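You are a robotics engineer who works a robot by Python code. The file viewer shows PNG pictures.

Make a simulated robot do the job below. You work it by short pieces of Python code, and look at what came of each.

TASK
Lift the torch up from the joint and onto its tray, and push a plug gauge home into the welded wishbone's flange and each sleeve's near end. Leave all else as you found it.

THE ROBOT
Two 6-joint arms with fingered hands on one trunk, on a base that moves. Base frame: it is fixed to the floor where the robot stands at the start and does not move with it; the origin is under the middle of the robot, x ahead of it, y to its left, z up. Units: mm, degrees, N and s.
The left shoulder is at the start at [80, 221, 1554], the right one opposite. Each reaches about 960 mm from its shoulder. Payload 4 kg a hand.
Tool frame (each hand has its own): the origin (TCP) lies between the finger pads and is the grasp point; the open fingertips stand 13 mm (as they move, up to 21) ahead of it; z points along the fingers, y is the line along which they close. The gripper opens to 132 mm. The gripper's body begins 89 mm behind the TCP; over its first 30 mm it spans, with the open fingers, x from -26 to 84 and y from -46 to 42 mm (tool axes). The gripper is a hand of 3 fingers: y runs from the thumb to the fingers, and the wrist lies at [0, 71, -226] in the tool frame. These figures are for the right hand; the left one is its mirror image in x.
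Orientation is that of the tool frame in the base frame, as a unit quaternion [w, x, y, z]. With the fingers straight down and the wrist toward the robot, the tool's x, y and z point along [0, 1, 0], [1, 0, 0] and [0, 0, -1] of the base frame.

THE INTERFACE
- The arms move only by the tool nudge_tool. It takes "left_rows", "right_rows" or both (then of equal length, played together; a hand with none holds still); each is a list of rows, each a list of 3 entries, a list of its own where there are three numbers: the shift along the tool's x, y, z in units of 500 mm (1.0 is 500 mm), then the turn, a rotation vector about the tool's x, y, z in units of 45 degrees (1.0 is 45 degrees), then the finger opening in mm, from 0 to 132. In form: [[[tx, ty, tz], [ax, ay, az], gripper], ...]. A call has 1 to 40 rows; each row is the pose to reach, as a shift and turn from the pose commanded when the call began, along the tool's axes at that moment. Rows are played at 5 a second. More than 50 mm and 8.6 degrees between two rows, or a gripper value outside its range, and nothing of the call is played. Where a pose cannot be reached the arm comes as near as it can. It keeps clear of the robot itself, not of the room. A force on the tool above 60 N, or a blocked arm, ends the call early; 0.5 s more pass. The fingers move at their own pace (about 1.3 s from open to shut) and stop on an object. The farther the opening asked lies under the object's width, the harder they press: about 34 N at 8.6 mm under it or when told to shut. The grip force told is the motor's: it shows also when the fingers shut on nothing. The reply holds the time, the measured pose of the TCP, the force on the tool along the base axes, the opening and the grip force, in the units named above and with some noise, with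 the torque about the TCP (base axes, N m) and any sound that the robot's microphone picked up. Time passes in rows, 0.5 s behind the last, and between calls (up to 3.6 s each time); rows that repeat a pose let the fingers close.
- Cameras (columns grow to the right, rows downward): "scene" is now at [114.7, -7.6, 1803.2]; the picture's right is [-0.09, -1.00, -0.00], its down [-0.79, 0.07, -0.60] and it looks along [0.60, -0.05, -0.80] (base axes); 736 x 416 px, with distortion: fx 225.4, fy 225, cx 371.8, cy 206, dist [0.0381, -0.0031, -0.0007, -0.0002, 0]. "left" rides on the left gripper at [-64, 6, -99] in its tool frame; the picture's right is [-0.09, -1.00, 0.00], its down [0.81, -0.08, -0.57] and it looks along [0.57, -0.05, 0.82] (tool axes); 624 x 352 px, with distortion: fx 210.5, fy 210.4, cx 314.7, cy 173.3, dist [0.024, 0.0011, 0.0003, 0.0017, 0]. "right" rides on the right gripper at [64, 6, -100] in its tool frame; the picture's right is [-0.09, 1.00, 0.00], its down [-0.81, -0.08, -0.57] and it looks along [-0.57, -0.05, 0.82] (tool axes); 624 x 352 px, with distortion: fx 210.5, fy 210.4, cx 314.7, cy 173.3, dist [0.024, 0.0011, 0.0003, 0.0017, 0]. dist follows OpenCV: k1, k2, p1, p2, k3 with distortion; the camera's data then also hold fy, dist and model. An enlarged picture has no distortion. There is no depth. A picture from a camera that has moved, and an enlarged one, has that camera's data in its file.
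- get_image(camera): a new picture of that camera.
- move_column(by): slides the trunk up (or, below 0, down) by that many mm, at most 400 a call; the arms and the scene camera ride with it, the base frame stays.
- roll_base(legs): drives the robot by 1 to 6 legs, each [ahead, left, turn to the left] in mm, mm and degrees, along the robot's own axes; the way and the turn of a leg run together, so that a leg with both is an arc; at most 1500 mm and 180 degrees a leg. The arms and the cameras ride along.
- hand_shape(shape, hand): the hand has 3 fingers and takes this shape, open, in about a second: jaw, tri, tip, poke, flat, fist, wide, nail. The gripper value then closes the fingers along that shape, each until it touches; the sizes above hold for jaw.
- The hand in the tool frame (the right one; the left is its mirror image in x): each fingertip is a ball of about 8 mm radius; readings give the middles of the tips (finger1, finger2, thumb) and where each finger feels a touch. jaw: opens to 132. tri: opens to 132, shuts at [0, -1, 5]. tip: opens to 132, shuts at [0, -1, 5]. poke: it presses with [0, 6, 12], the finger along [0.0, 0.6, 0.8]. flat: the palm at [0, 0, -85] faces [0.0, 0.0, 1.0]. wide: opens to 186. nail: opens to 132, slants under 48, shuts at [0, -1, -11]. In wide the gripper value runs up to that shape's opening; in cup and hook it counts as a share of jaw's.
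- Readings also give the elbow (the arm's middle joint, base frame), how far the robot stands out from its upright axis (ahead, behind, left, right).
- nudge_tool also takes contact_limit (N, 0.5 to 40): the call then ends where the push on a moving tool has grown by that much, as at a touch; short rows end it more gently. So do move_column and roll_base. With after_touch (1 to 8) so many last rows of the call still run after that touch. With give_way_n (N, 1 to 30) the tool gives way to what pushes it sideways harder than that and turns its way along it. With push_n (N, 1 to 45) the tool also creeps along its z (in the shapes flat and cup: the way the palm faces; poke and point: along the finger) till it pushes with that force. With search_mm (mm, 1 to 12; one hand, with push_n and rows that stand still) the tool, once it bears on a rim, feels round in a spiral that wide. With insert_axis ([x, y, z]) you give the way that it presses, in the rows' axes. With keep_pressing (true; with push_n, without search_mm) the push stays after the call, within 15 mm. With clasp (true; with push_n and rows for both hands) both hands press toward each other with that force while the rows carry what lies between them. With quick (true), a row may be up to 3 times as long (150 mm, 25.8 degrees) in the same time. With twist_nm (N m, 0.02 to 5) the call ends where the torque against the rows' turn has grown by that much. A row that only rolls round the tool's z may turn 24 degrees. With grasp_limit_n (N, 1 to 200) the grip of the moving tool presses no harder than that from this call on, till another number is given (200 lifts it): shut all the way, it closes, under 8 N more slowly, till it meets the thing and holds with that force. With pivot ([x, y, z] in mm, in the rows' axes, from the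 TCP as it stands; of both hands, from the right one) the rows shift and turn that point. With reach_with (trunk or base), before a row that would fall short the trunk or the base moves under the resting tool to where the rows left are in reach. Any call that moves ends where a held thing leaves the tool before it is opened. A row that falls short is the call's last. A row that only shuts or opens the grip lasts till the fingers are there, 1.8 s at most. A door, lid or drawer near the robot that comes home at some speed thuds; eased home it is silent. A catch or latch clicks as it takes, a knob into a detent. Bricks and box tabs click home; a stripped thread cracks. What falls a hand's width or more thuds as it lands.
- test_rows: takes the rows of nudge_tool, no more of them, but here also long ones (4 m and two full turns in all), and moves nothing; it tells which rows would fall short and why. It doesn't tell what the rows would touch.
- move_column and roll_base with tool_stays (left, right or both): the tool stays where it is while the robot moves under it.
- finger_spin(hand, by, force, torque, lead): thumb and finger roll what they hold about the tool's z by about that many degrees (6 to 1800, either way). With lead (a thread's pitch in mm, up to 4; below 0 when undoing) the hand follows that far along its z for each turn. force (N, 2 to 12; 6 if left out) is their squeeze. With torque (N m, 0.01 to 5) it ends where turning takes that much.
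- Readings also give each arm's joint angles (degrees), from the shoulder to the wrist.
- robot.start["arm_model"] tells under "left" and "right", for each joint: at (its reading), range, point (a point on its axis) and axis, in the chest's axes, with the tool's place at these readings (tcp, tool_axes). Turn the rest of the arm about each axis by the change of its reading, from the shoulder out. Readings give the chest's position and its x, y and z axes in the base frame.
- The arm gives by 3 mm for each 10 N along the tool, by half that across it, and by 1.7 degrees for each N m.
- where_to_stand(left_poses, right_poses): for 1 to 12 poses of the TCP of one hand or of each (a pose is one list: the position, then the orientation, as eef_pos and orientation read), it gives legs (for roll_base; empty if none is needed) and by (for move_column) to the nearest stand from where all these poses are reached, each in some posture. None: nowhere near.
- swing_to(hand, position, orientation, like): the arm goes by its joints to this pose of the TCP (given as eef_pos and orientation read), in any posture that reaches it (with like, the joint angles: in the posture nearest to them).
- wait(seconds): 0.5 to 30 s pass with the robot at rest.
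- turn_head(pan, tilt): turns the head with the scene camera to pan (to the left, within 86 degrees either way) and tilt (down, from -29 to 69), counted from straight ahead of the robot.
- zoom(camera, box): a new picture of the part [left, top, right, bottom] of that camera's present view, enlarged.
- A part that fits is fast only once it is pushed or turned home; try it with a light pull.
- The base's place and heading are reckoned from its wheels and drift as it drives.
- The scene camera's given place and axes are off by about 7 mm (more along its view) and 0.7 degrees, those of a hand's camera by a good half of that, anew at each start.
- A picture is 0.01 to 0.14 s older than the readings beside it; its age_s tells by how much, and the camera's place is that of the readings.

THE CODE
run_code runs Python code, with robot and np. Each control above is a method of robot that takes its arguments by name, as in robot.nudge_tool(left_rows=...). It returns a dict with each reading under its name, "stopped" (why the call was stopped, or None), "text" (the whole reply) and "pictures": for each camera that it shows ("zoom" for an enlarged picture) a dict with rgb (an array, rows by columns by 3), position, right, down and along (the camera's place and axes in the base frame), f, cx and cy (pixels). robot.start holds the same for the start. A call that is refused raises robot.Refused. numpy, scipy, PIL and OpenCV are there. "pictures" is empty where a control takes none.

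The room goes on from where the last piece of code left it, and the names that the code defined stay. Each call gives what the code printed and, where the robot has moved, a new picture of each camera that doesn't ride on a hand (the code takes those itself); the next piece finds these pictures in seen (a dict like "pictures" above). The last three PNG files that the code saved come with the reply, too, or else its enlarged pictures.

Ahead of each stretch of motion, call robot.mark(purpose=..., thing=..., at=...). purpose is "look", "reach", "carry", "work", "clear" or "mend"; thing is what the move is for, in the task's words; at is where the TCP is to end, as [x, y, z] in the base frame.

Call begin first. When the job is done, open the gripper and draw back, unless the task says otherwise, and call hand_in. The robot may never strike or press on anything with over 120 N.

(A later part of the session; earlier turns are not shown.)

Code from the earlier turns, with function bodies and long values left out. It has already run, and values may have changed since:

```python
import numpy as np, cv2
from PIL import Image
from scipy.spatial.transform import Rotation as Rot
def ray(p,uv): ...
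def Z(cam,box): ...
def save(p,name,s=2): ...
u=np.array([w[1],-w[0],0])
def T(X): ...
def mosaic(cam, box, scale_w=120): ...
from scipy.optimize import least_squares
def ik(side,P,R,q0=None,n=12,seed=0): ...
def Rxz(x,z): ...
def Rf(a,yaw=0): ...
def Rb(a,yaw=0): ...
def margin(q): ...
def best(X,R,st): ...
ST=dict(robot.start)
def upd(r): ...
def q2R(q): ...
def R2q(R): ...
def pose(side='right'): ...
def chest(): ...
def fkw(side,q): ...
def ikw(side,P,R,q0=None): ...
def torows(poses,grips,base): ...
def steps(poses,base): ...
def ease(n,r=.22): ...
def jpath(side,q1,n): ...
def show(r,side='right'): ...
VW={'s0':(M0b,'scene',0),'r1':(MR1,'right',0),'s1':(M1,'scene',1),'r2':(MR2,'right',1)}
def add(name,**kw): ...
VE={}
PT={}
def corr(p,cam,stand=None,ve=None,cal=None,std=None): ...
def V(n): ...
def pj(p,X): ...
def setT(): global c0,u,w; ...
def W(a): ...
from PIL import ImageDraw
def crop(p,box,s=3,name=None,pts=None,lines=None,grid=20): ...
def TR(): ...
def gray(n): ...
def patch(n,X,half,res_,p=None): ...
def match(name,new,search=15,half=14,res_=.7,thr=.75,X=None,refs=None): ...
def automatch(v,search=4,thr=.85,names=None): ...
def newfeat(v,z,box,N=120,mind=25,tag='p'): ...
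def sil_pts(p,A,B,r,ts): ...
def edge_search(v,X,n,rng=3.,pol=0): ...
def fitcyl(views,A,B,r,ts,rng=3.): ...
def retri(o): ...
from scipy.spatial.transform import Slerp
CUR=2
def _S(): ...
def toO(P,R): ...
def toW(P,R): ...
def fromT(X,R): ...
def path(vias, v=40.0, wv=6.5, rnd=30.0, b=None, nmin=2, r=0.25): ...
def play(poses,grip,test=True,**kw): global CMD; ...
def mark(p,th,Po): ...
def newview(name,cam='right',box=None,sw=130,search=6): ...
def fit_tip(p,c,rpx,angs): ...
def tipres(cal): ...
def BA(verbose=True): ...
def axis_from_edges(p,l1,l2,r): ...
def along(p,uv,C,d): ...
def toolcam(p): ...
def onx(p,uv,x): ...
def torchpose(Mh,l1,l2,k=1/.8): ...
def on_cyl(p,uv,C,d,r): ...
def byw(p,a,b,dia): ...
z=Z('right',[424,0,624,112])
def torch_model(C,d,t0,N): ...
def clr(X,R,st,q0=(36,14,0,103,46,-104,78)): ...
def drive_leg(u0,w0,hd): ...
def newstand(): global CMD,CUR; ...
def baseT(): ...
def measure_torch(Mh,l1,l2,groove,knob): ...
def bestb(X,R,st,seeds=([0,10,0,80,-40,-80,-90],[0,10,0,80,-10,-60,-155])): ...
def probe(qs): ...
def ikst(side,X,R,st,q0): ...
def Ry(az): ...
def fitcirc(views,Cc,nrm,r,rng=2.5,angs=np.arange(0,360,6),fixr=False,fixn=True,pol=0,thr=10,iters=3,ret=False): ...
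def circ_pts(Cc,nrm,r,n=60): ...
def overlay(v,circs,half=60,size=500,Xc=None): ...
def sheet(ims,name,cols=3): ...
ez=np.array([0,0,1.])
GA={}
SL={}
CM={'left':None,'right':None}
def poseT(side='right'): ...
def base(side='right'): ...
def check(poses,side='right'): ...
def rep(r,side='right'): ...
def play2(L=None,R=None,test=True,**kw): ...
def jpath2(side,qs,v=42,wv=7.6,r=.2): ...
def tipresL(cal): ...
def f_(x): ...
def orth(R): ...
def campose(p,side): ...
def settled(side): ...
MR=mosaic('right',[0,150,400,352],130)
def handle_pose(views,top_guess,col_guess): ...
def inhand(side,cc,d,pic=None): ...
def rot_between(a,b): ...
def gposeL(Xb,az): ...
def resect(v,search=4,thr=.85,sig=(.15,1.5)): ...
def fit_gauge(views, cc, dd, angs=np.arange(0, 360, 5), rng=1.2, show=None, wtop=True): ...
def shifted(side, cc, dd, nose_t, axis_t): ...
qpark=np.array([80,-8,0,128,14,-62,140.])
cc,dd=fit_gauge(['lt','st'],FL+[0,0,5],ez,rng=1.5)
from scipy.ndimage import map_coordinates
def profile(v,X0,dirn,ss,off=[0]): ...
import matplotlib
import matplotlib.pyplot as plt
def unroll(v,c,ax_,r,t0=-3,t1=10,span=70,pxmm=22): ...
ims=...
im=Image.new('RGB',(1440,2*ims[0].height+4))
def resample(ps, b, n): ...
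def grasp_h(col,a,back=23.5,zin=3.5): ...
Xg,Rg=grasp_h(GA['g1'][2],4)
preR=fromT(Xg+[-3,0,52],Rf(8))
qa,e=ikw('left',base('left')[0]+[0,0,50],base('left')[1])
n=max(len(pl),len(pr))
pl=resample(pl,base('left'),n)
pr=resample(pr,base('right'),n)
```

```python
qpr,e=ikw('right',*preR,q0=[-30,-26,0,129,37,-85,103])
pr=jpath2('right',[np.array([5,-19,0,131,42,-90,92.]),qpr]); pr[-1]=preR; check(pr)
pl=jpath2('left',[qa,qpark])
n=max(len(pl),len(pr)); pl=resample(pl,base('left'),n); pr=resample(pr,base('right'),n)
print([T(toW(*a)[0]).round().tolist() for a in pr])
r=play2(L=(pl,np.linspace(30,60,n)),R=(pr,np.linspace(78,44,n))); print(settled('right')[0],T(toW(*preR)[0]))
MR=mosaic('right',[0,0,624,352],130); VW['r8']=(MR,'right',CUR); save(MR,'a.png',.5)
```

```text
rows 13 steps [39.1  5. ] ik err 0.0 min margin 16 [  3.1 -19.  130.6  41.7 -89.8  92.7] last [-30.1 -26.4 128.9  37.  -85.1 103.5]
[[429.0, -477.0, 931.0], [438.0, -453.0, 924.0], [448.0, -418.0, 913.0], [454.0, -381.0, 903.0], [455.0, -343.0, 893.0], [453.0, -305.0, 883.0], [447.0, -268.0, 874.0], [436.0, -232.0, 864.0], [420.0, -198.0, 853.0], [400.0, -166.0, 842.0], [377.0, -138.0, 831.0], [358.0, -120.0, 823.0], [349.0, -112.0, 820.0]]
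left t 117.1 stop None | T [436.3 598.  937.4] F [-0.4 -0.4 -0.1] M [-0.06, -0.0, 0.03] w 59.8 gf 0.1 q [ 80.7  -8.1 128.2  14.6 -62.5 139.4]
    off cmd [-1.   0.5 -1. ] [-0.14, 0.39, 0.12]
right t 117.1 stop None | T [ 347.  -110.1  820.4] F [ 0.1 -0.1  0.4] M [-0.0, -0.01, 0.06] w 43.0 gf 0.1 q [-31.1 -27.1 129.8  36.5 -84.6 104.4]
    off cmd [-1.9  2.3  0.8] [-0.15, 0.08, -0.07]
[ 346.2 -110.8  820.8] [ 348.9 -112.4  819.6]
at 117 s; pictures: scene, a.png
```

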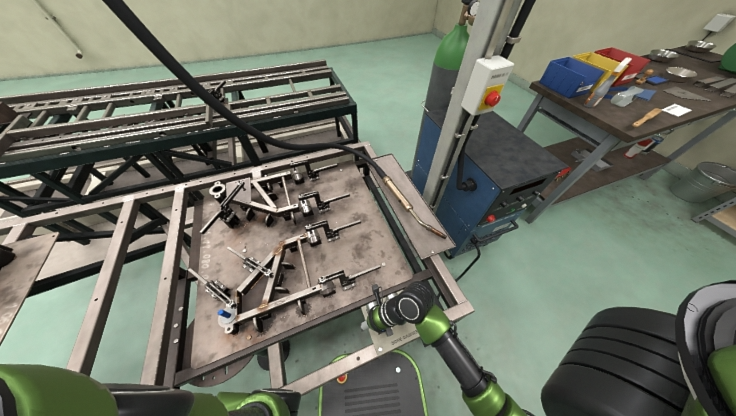

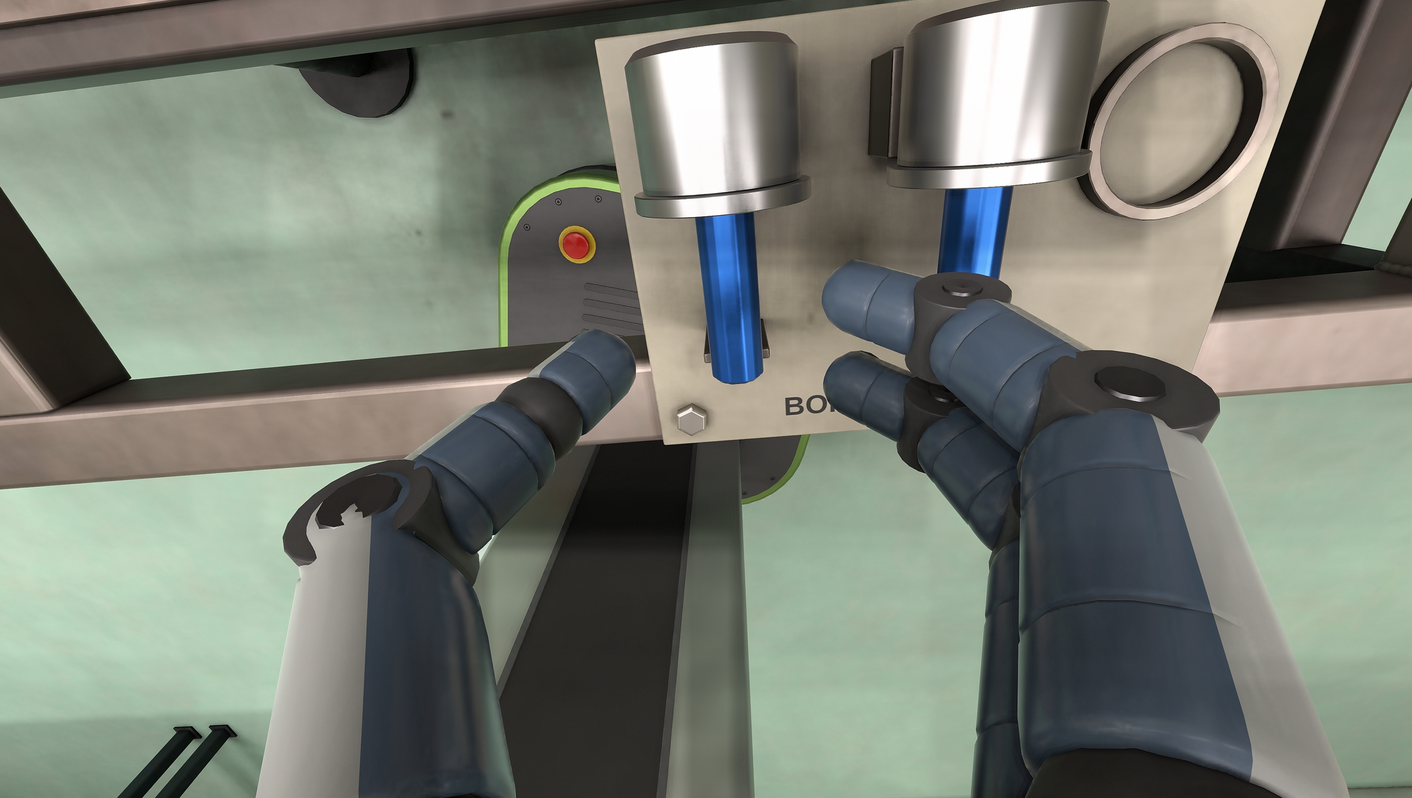

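```python
def sync(side,pic=None):
    pic=pic or robot.get_image(camera=side)['pictures'][side]; P,R=campose(pic,side); P2,R2=pose(side)
    CM[side]=((P*2+P2)/3,Rot.from_matrix([R,R2]).mean().as_matrix())
sync('right',MR)
c1,d1=fit_gauge(['r8'],GA['g1'][2],-u,rng=2,wtop=False); print('map',T(GA['g1'][2]))
c2,d2=fit_gauge(['r8'],GA['g2'][2],-u,rng=2,wtop=False); print('map',T(GA['g2'][2]))
sheet([overlay('r8',[(GA[g][2],u,25.66),(GA[g][2]+5*u,u,25.66),(GA[g][2]+37.5*u,u,22.95),(GA[g][2]-56*u,u,8.85)],half=70,size=700) for g in ['g1','g2']],'a.png',2)
print(pj(V('r8'),PT['rackL'])*.5)
```

```text
gauge collar [294.27, -111.87, 754.59] axis [-71.87, 0.1, -18.13] nose [332.28, -111.94, 767.03] inl 14 / 18
map [ 375.7 -112.4  764.1]
gauge collar [349.68, -186.46, 765.09] axis [-89.66, -0.04, 0.34] nose [389.68, -186.44, 764.85] inl 61 / 67
map [ 375.7 -187.4  764.2]
[[692.1 419.5]]
at 117 s; pictures: a.png
```

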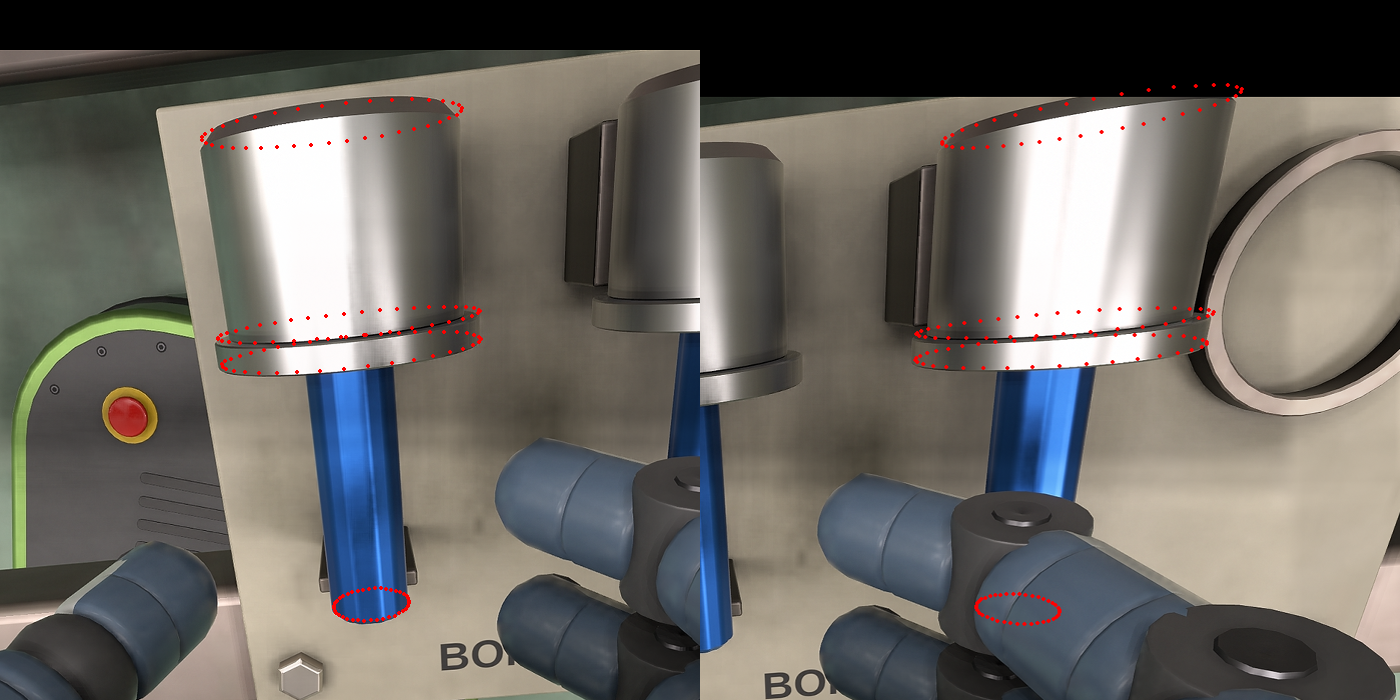

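```python
grR=fromT(Xg,Rg)
ps=path([grR],v=18,b=base('right'))
mark('reach','plug gauge',grR[0])
r=play2(R=(ps,np.linspace(42,32,len(ps)))); Xs,Rs=settled('right'); print(Xs,Xg)
err=Xs-Xg
if np.abs(err).max()>1.2:
    grR=fromT(Xg-err*.8,Rg); print('corr',err)
r=play2(R=([grR,grR,grR],[24,0,0]),test=False,grasp_limit_n=200); print(r['right_fingertips'],settled('right')[0])
MR=mosaic('right',[170,0,470,260],110); VW['rt']=(MR,'right',CUR); save(MR,'a.png',.7)
```

```text
right t 118.4 stop None | T [ 352.8 -112.8  766. ] F [-0.4 -0.2 -0.3] M [0.01, -0.01, 0.01] w 32.2 gf 0.0 q [-29.  -24.2 119.1  38.6 -82.6 100.3]
    off cmd [ 0.9 -0.4 -1.6] [0.18, 0.02, -0.08]
[ 353.8 -113.5  764.9] [ 351.9 -112.4  767.6]
corr [ 1.9 -1.1 -2.7]
right t 120.1 stop None | T [ 351.1 -111.9  767.8] F [0.4 1.2 0.1] M [-0.03, 0.02, 0.01] w 13.4 gf 34.0 q [-29.3 -24.5 119.5  38.4 -82.5 100.8]
    off cmd [ 0.7 -0.4 -2. ] [0.07, -0.02, -0.08]
    {'left_mean force': [0.31, 0.27, -0.08], 'right_mean force': [0.95, 0.46, -0.29], 'right_touch': [[11.9, 8.9, 4.3], [-11.3, 9.3, 5.4], [-0.2, -8.1, 3.3]]}
[[11.3, 14.2, 5.0], [-11.8, 13.2, 5.3], [0.6, -13.8, 3.1]] [ 351.4 -111.   768. ]
at 120 s; pictures: scene, a.png
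```

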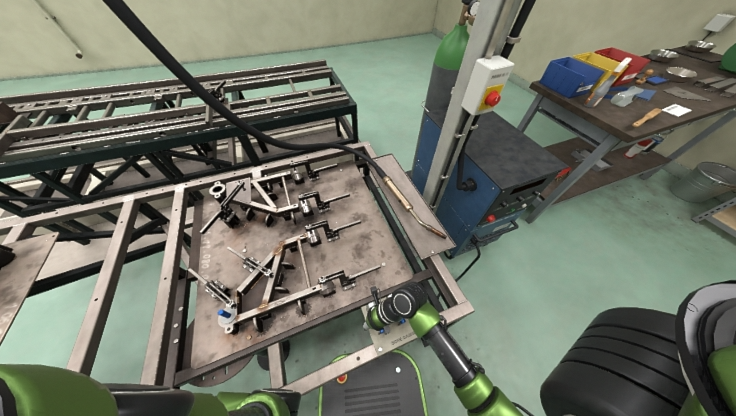

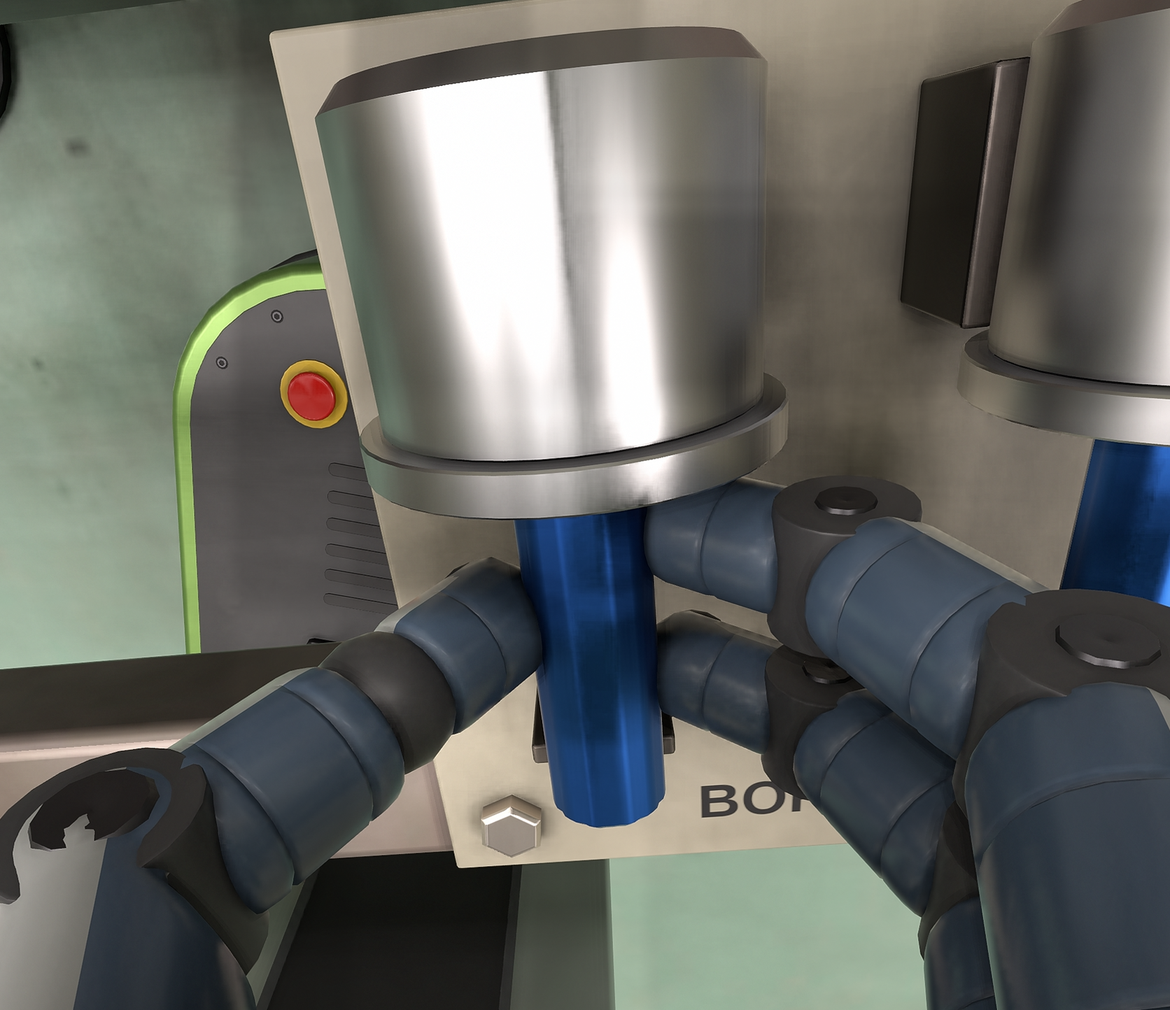

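```python
ARCS=[(0,25.66),(-4.9,25.66),(-36.8,22.95)]
def fit_gauge2(views,cc,dd,rng=1.5,iters=4,quiet=False):
    for it in range(iters):
        e1=np.cross(dd,[0,0,1.]); e1/=np.linalg.norm(e1); e2=np.cross(dd,e1); obs=[]
        for v in views:
            p=V(v)
            for t,rr in ARCS:
                Cc=cc+dd*t; o=p['position']-Cc; o-=dd*(o@dd); o/=np.linalg.norm(o); n2=np.cross(dd,o)
                for a in np.radians(np.linspace(-62,62,32)):
                    n=np.cos(a)*o+np.sin(a)*n2; e=edge_search(v,Cc+rr*n,dd,min(rng,1.6))
                    if e and e[1]>4: obs.append((0,t,rr,*ray(p,e[0])))
            for t0,t1,rr in [(-35,-10,22.95),(8,52,8.85)]:
                for X,n in sil_pts(p,cc+dd*t0,cc+dd*t1,rr,np.linspace(0,1,30)):
                    e=edge_search(v,X,n,rng)
                    if e and e[1]>4: obs.append((1,0,rr,*ray(p,e[0])))
        K=np.array([o[0] for o in obs]);Tt=np.array([o[1] for o in obs]);Rr=np.array([o[2] for o in obs]);O=np.array([o[3] for o in obs]);Dv=np.array([o[4] for o in obs])
        def f_(x):
            c=cc+x[:3]; n=dd+x[3]*e1+x[4]*e2; n=n/np.linalg.norm(n)
            a_=Dv-np.outer(Dv@n,n); b_=(O-c)-np.outer((O-c)@n,n); A_=(a_*a_).sum(1);B_=(a_*b_).sum(1);C_=(b_*b_).sum(1)-Rr**2
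            s_=(-B_-np.sqrt(np.maximum(0,B_*B_-A_*C_)))/A_; ta=(O+Dv*s_[:,None]-c)@n-Tt
            nn=np.cross(Dv,n); nn/=np.linalg.norm(nn,axis=1)[:,None]
            return np.where(K==0,ta*.8,np.abs(((O-c)*nn).sum(1))-Rr)
        s_=least_squares(f_,np.zeros(5),loss='cauchy',f_scale=.12,x_scale=[1,1,1,.02,.02]); x=s_.x; cc=cc+x[:3]; dd=dd+x[3]*e1+x[4]*e2; dd/=np.linalg.norm(dd); rng=max(.6,rng*.65)
    f=-TR().T@dd
    if not quiet: print('collar',np.round(T(cc),2).tolist(),'yaw %.2f pitch %.2f'%(np.degrees(np.arctan2(f[1],f[0])),np.degrees(np.arcsin(f[2]))),'nose',np.round(T(cc-dd*40),2).tolist(),'inl',int((np.abs(s_.fun)<.2).sum()),'/',len(obs))
    return cc,dd
VE['rt']=np.zeros(6)
cc,dd=fit_gauge2(['rt'],GA['g1'][2],-u); cg,ag=inhand('right',cc,dd,MR); cg0,ag0=cg.copy(),ag.copy()
im0=overlay('rt',[(cc+dd*t,dd,rr) for t,rr in ARCS]+[(cc+dd*55,dd,8.85)],half=65,size=700)
up=(grR[0]+[0,0,14],grR[1]); ps=path([up],v=6,b=base('right'))
mark('carry','plug gauge',up[0])
r=play2(R=(ps,0)); print(r['right_fingertips'])
MR=mosaic('right',[170,0,470,260],110); VW['rt']=(MR,'right',CUR); save(MR,'b.png',.7)
def held(pic,cg,ag): Pw,Rw=toW(*campose(pic,'right')); return Pw+Rw@cg,Rw@ag
cc,dd=fit_gauge2(['rt'],*held(MR,cg,ag),rng=3,iters=6); cg,ag=inhand('right',cc,dd,MR)
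sheet([im0,overlay('rt',[(cc+dd*t,dd,rr) for t,rr in ARCS]+[(cc+dd*55,dd,8.85)],half=65,size=700)],'a.png',2)
```

```text
collar [376.24, -111.3, 764.26] yaw 0.06 pitch 0.44 nose [416.24, -111.26, 764.56] inl 161 / 215
collar in tool [24.5  0.3  5.5] axis in tool [-0.998, 0.002, -0.061] tilt T (deg u,w) [-89.6, -0.1]
right t 121.3 stop None | T [ 351.5 -111.5  780.3] F [-0.4  0.  -3.5] M [-0.01, 0.16, 0.0] w 13.5 gf 34.0 q [-29.1 -24.3 121.6  38.4 -84.6 102. ]
    off cmd [ 1.1  0.1 -3.5] [0.09, 0.23, 0.03]
    {'right_touch': [[10.6, 10.4, 5.3], [-10.7, 9.8, 3.0], [0.8, -6.8, 2.7]]}
[[12.3, 15.0, 5.4], [-11.8, 13.2, 5.3], [0.0, -13.1, 2.0]]
collar [374.87, -111.2, 777.11] yaw 2.84 pitch -8.80 nose [414.35, -109.24, 770.98] inl 109 / 163
collar in tool [23.3 -0.2  4.3] axis in tool [-0.975, 0.046, -0.218] tilt T (deg u,w) [-80.8, -2.8]
at 121 s; pictures: scene, b.png, a.png
```

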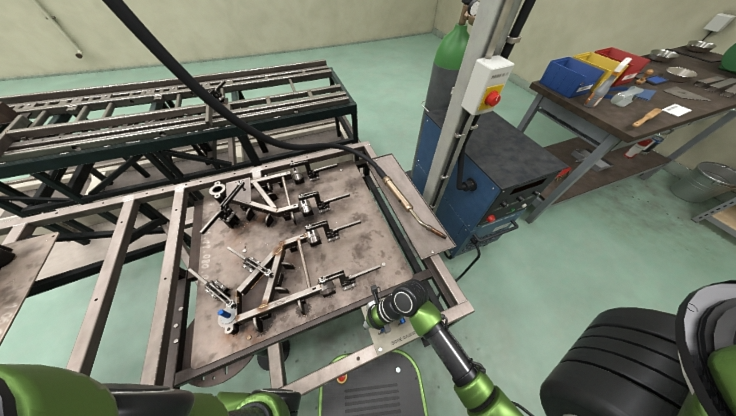

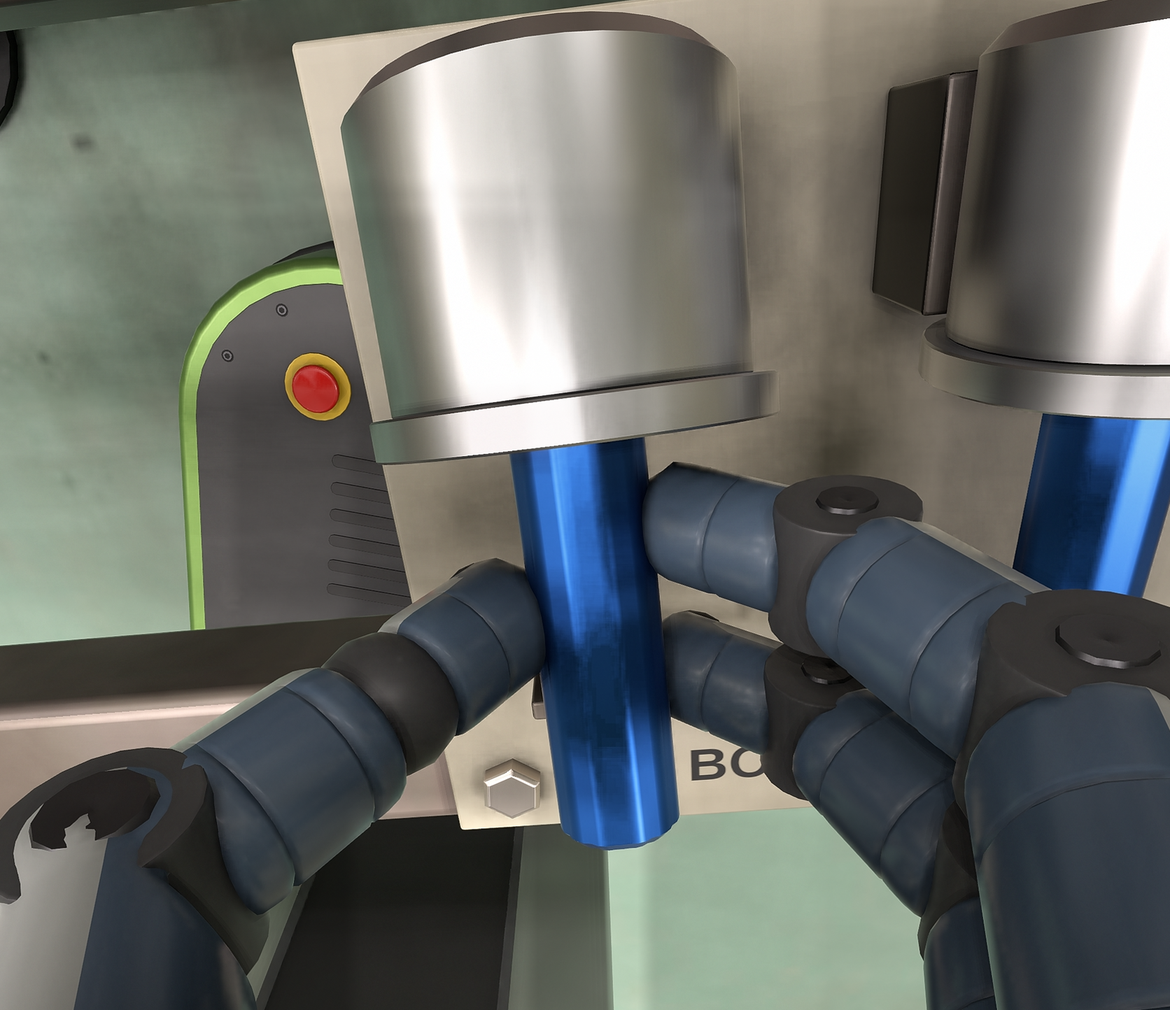

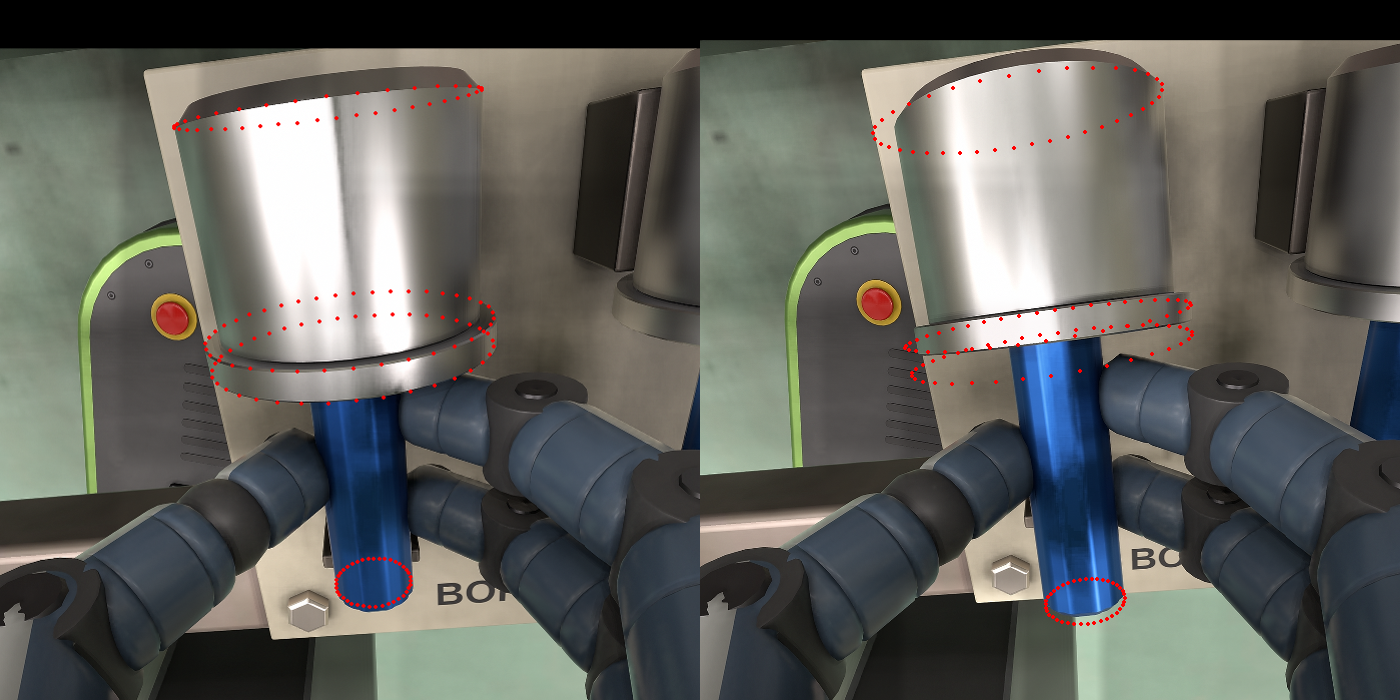

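```python
import inspect
r=robot.get_image(camera='right')
print(r['text'])
save(r['pictures']['right'],'r0.png',2)
r=robot.get_image(camera='scene')
save(r['pictures']['scene'],'s0.png',2)
```

```text
taken
at 121 s; pictures: r0.png, s0.png
```

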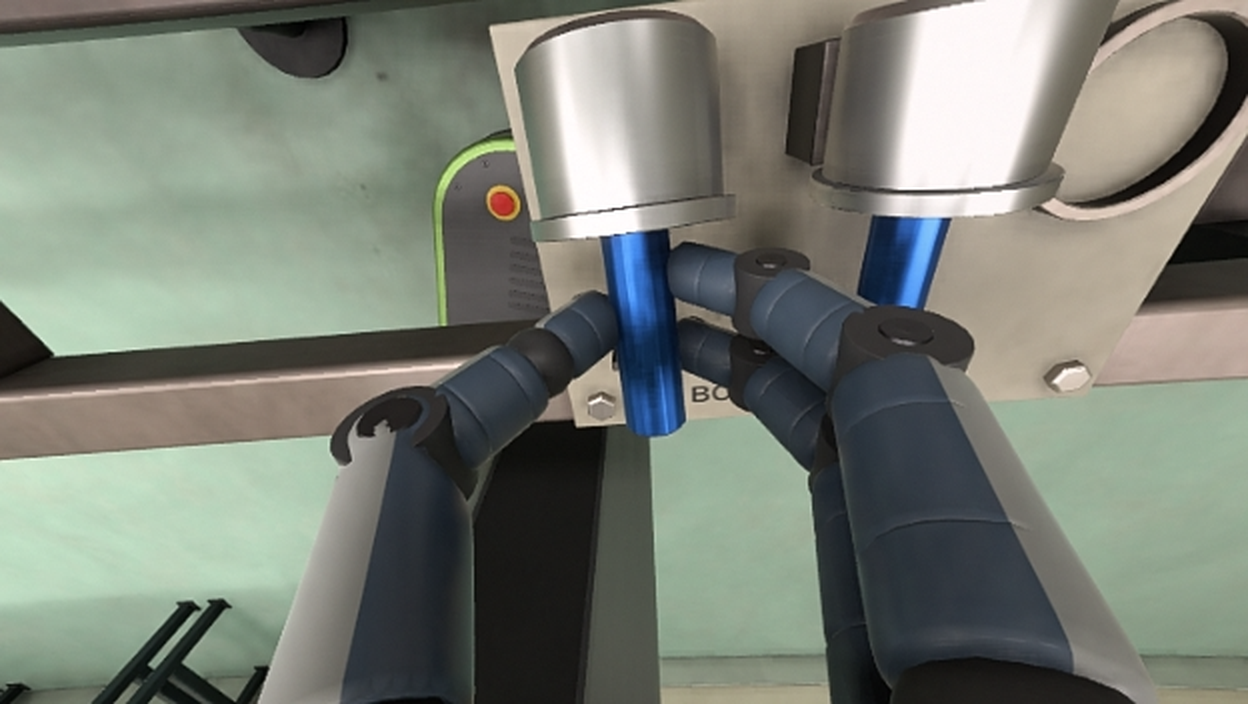

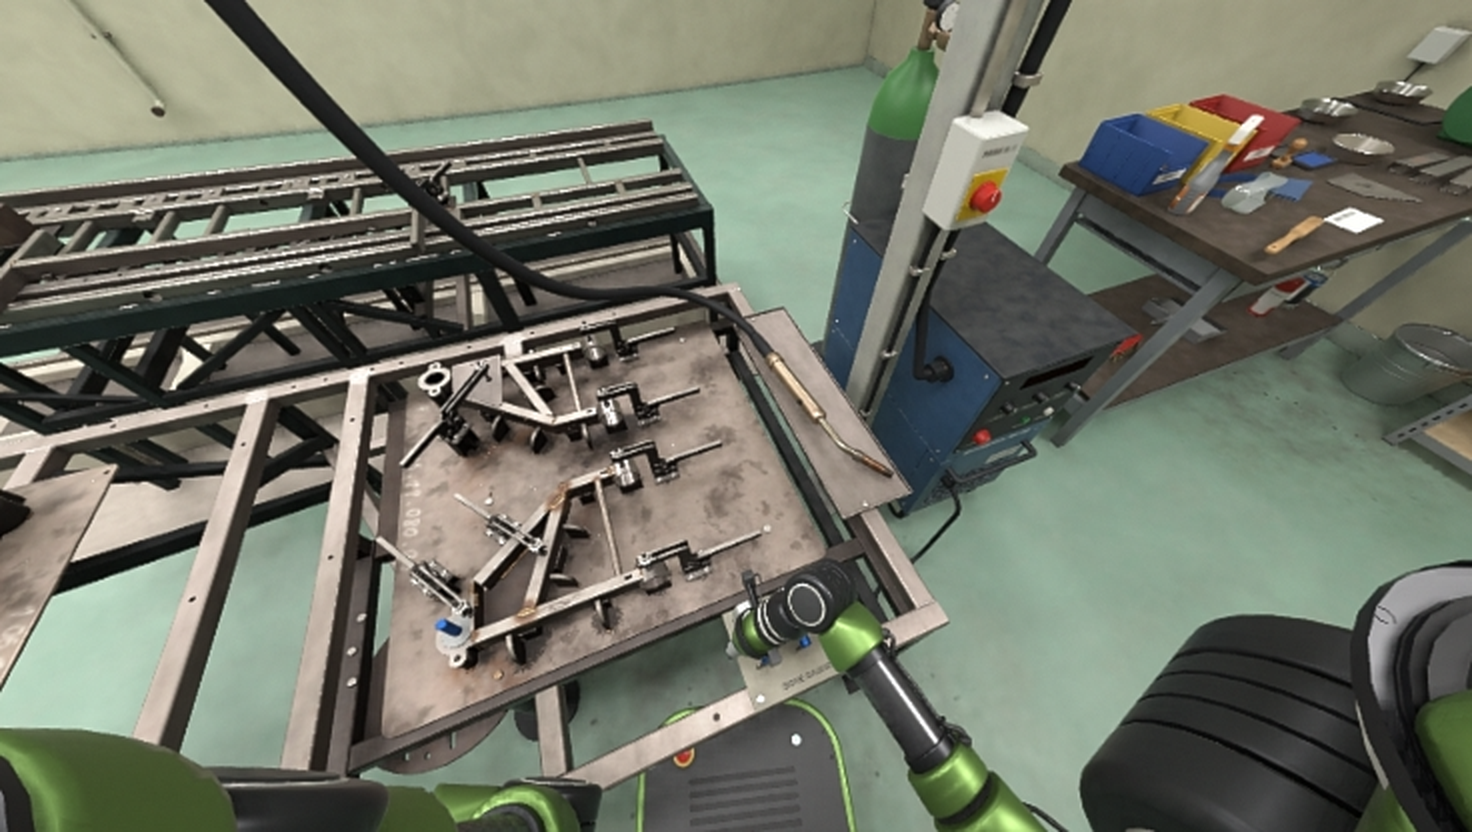

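```python
print(ST['text'])
for side in ('right','left'):
    P,R=pose(side)
    for k in ST:
        if k.startswith(side) and ('tip' in k or 'touch' in k or 'finger' in k): print(k,ST[k])
print(ARCS)
pic=mosaic('right',[170,0,470,260],110); VW['d1']=(pic,'right',CUR)
cg0=np.array([24.5,0.3,5.5]); 
Pw,Rw=toW(*campose(pic,'right'))
ims=[]
for dp in (10,14,18,22):
    Rp=Rot.from_euler('y',-dp,degrees=True).as_matrix()
    piv=np.array([0,0,4.5]); cg_=piv+Rp@(cg0-piv); ag_=Rp@np.array([-0.998,0.002,-0.061])
    c_,d_=Pw+Rw@cg_,Rw@ag_
    print(dp,T(c_),TR().T@d_)
    c2,d2=fit_gauge2(['d1'],c_,d_)
    ims.append((c2,d2))
save(pic,'d1.png',0.6)
```

```text
t: 0.0
left_eef_pos: [578.4, 113.3, 928.8]
left_orientation: [0.0, 0.706, 0.708, 0.0]
left_force: [-0.4, 0.1, -0.4]
left_ft_torque: [-0.03, -0.04, 0.02]
left_width: 132.0
left_grip_force: 0.0
left_shape: jaw
left_fingertips: [[-11.9, 74.2, 5.6], [11.7, 73.5, 4.7], [-0.7, -74.6, 3.8]]
left_joint angles: [-10.7, 35.9, 0.0, 40.7, 7.7, -115.7, 11.6]
left_elbow: [325.4, 176.2, 1273.8]
right_eef_pos: [494.3, -261.6, 860.9]
right_orientation: [0.0, 0.707, 0.707, 0.0]
right_force: [-0.9, -0.7, -0.3]
right_ft_torque: [0.01, -0.03, -0.02]
right_width: 131.7
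right_grip_force: 0.0
right_shape: jaw
right_fingertips: [[12.4, 73.5, 4.8], [-11.8, 74.0, 5.4], [-0.2, -74.3, 3.7]]
right_joint angles: [4.8, 20.1, 0.0, 54.6, -3.4, -114.4, -5.1]
right_elbow: [243.2, -234.8, 1214.6]
trunk travel left (down, up): [-807.0, 33.0]
robot x, y, heading: [1.8, 1.1, 0.0]
stands out: [708.0, 290.0, 304.0, 304.0]
chest position: [5.1, -1.7, 1555.1]
chest axes: [[1.0, 0.0, -0.0031], [0.0, 1.0, 0.0004], [0.0031, -0.0004, 1.0]]
head pan, tilt: [-5.0, 52.6]
right_fingertips [[12.3, 15.0, 5.4], [-11.8, 13.2, 5.3], [0.0, -13.1, 2.0]]
right_touch [[10.6, 10.4, 5.3], [-10.7, 9.8, 3.0], [0.8, -6.8, 2.7]]
left_fingertips [[-11.6, 38.3, 5.4], [12.0, 38.5, 5.8], [-0.5, -38.9, 4.1]]
left_touch [[-7.4, 4.9, 4.6], [8.4, 12.6, 5.1], [-0.5, -1.9, 2.4]]
[(0, 25.66), (-4.9, 25.66), (-36.8, 22.95)]
10 [ 375.9 -111.7  771.7] [-1.  -0.   0.2]
collar [375.54, -111.86, 771.98] yaw 1.92 pitch -14.82 nose [414.19, -110.57, 761.75] inl 169 / 215
14 [ 375.5 -111.6  770. ] [-1.  -0.   0.2]
collar [375.54, -111.86, 771.98] yaw 1.91 pitch -14.80 nose [414.19, -110.57, 761.76] inl 170 / 216
18 [ 375.1 -111.6  768.3] [-1.  -0.   0.3]
collar [375.54, -111.86, 771.94] yaw 1.92 pitch -14.76 nose [414.2, -110.56, 761.75] inl 167 / 216
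22 [ 374.6 -111.6  766.7] [-0.9 -0.   0.4]
collar [375.85, -113.03, 763.8] yaw 0.08 pitch -21.44 nose [413.08, -112.98, 749.17] inl 84 / 157
at 121 s; pictures: d1.png
```

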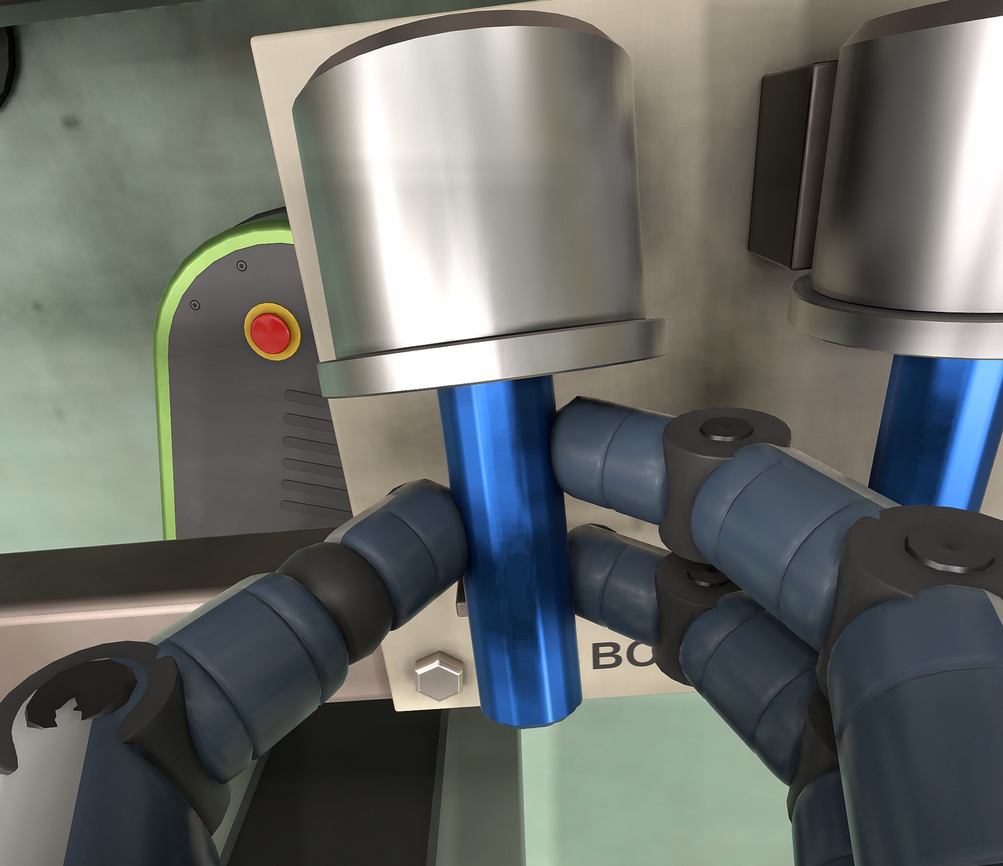

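```python
cc,dd=ims[0]
print({k:ST[k] for k in ST if k.startswith('right')})
X,R=settled('right'); print(X,R)
cgd,agd=inhand('right',cc,dd,pic)
tips=np.array(ST['right_fingertips'])
for t in tips:
    v=t-cgd; ax=v@agd; rad=v-ax*agd; print('axial behind collar %.1f'%ax,'radial',rad,np.linalg.norm(rad))
Rz,_=_S(); print('F',TR().T@Rz@np.array(ST['right_force']),'M',np.round(TR().T@Rz@np.array(ST['right_ft_torque']),3).tolist())
print([k for k in VW.keys()])
print(SL)
sp=mosaic('scene',[290,205,400,305],60); save(sp,'sl.png',0.7); VW['s_sl']=(sp,'scene',CUR)
```

```text
{'right_eef_pos': [955.0, -82.3, 780.3], 'right_orientation': [0.011, 0.933, -0.358, 0.031], 'right_force': [-0.3, 0.3, -3.5], 'right_ft_torque': [0.1, 0.13, 0.0], 'right_width': 13.5, 'right_grip_force': 34.0, 'right_shape': 'jaw', 'right_fingertips': [[12.3, 15.0, 5.4], [-11.8, 13.2, 5.3], [0.0, -13.1, 2.0]], 'right_joint angles': [-29.1, -24.3, 0.0, 121.6, 38.4, -84.6, 102.0], 'right_elbow': [594.9, 40.8, 999.3], "right joints allow a turn about the tool's z of": [50.0, -40.0], 'right_mean force': [0.95, 0.46, -0.29], 'right_touch': [[10.6, 10.4, 5.3], [-10.7, 9.8, 3.0], [0.8, -6.8, 2.7]]}
[ 351.3 -111.4  779.8] [[ 1.   0.   0.1]
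 [ 0.  -1.   0. ]
 [ 0.1 -0.  -1. ]]
collar in tool [23.7  0.5  9.4] axis in tool [-0.947, 0.029, -0.319] tilt T (deg u,w) [-75.1, -1.9]
axial behind collar 12.5 radial [ 0.5 14.1 -0. ] 14.131568585968875
axial behind collar 35.3 radial [-2.  11.7  7.1] 13.808270643686974
axial behind collar 24.4 radial [ -0.6 -14.3   0.3] 14.341582668177166
F [-0.4  0.  -3.5] M [-0.013, 0.164, 0.0]
['s0', 'r1', 's1', 'r2', 's2', 'r3', 'r4', 's3', 's4', 'r5', 'r6', 's5', 'r7', 'l1', 'lt', 'rt', 'st', 'r8', 'd1']
{'s1': (array([1182.5, -106.8,  704.1]), np.float64(25.910627416909737)), 's2': (array([1361.3, -271. ,  705.6]), np.float64(25.562454543894795))}
at 121 s; pictures: sl.png
```

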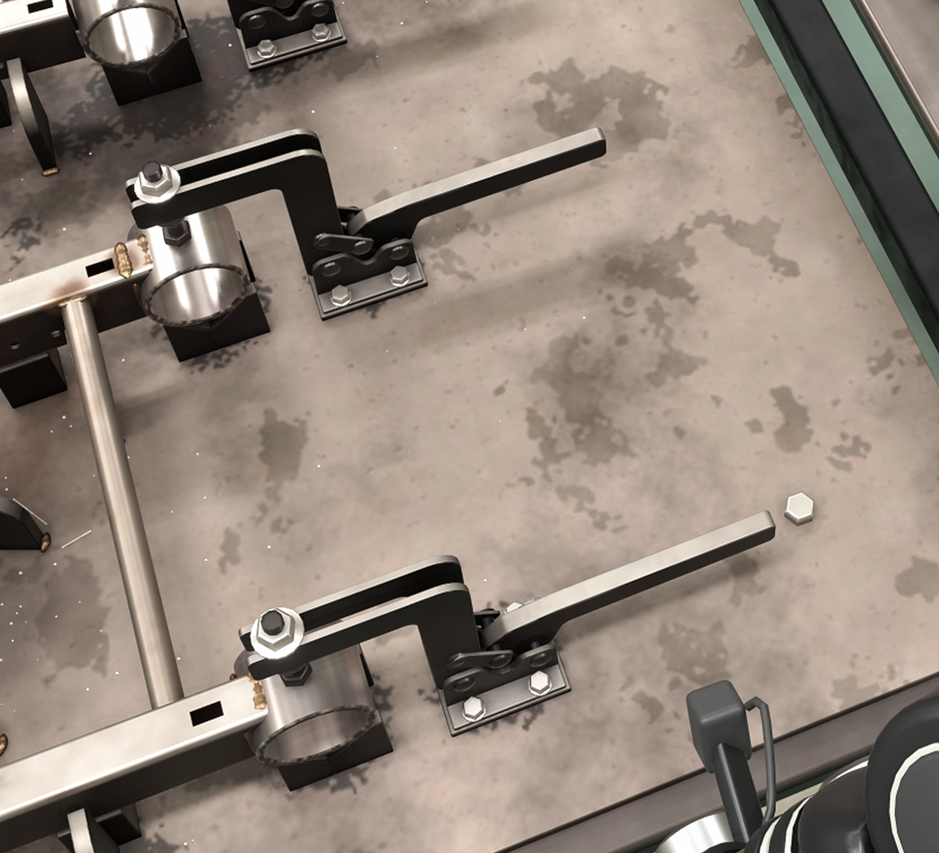

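```python
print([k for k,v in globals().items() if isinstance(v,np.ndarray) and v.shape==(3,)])
t0=ST.get('t')
r=upd(robot.wait(seconds=1.0)); print(r['text']); rep(r,'right')
pic=mosaic('right',[170,0,470,260],110); VW['d2']=(pic,'right',CUR)
cc,dd=fit_gauge2(['d2'],cc,dd); inhand('right',cc,dd,pic)
```

```text
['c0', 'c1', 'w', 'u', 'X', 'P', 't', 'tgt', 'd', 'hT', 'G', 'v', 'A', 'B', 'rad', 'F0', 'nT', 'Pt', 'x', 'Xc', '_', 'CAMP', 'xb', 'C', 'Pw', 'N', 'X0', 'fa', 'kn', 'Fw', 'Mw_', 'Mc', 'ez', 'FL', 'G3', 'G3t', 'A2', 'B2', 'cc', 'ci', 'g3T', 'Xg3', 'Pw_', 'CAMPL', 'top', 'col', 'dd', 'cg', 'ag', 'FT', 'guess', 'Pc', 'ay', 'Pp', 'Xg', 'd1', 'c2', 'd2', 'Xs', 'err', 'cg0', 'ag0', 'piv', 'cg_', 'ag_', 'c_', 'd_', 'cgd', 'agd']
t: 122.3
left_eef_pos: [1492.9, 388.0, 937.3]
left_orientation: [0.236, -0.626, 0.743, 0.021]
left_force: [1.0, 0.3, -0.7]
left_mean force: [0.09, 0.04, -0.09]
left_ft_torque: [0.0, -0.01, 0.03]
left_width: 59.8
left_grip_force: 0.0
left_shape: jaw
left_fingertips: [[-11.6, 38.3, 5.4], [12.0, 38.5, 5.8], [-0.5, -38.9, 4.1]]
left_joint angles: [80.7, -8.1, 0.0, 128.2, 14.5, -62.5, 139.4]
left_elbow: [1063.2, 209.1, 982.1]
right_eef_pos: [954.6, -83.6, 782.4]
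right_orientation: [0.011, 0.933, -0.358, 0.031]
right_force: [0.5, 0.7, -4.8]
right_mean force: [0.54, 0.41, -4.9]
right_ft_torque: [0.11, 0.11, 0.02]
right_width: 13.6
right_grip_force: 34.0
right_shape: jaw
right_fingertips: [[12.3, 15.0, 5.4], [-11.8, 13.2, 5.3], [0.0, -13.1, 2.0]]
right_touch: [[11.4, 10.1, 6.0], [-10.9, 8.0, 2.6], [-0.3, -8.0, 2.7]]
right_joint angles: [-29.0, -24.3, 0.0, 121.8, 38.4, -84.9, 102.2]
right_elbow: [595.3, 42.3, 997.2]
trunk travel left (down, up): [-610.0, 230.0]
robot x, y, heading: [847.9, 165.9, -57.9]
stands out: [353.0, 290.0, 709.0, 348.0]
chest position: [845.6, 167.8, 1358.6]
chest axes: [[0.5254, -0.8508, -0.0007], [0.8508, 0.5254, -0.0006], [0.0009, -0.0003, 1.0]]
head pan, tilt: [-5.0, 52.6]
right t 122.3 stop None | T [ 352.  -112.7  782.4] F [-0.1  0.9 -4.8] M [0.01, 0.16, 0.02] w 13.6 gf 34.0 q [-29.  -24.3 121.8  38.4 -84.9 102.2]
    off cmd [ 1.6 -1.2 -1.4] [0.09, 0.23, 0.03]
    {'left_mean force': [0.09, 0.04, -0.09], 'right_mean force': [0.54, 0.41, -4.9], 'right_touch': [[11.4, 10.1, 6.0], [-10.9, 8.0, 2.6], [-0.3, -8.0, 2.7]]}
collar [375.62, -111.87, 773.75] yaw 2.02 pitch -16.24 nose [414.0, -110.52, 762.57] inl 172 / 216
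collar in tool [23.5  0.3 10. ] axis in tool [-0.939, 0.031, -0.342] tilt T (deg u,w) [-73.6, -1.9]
at 122 s; pictures: scene, 1228_zoom.png, 1229_zoom.png, 1230_zoom.png
```

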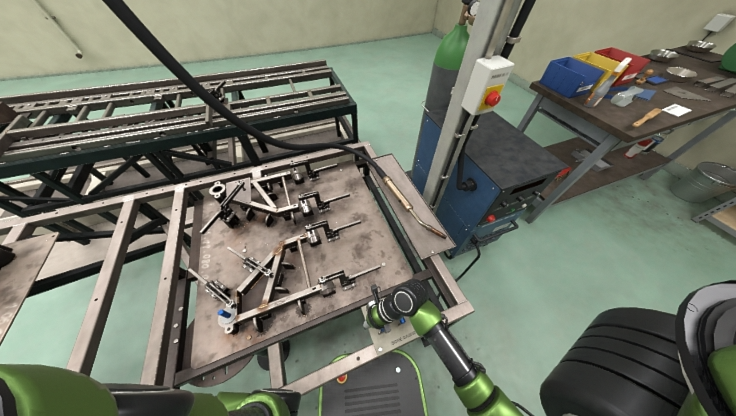

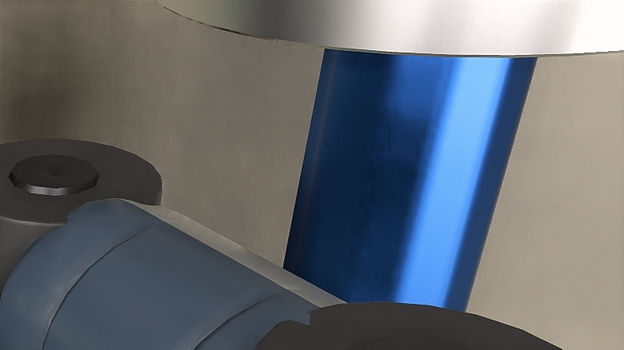

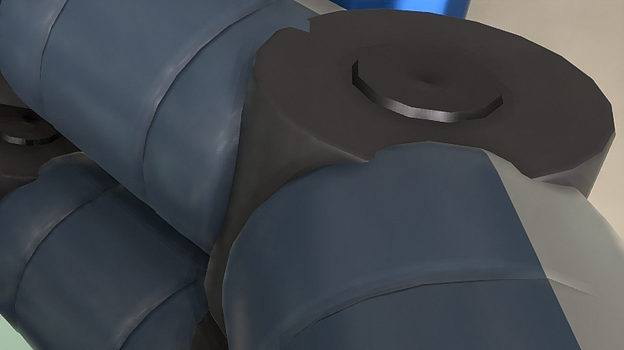

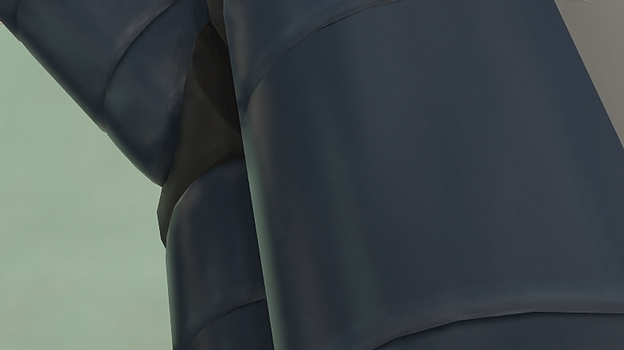

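```python
def toolray(pic,side,px):
    P,R=campose(pic,side); o,d=ray(pic,np.array(px,float)); return R.T@(o-P),R.T@d
def atx(pic,side,px,x):
    o,d=toolray(pic,side,px); return o+d*(x-o[0])/d[0]
pr=VW['d1'][0]
for nm,px,xs in [('DIP',(727/.6,429/.6),(20,22)),('DIP edge',(790/.6,437/.6),(20,)),('PIP',(948/.6,548/.6),(22,24)),('rear DIP',(707/.6,577/.6),(-4,-2)),('thumb DIP',(335/.6,598/.6),(0,))]:
    print(nm,[atx(pr,'right',px,x) for x in xs])
pl=mosaic('left',[120,60,520,330],140); save(pl,'l.png',0.7); print(pl['rgb'].shape)
print(GA)
```

```text
DIP [array([20. , 35.8, -5.6]), array([22. , 34.5, -9.8])]
DIP edge [array([20. , 43.1, -9.8])]
PIP [array([ 22. ,  47.3, -41. ]), array([ 24. ,  45.3, -43.8])]
rear DIP [array([-4. , 34.5, -7.6]), array([ -2. ,  33.7, -10.3])]
thumb DIP [array([  0. , -23.5, -11.2])]
(1169, 1731, 3)
{'g1': (array([934.6, -66.7, 764.4]), array([ 997.9, -124.8,  764. ]), array([ 972.6, -101.6,  764.1])), 'g2': (array([ 883.9, -122. ,  764.6]), array([ 947.2, -180.2,  764.6]), array([ 922. , -156.9,  764.2]))}
at 122 s; pictures: l.png
```

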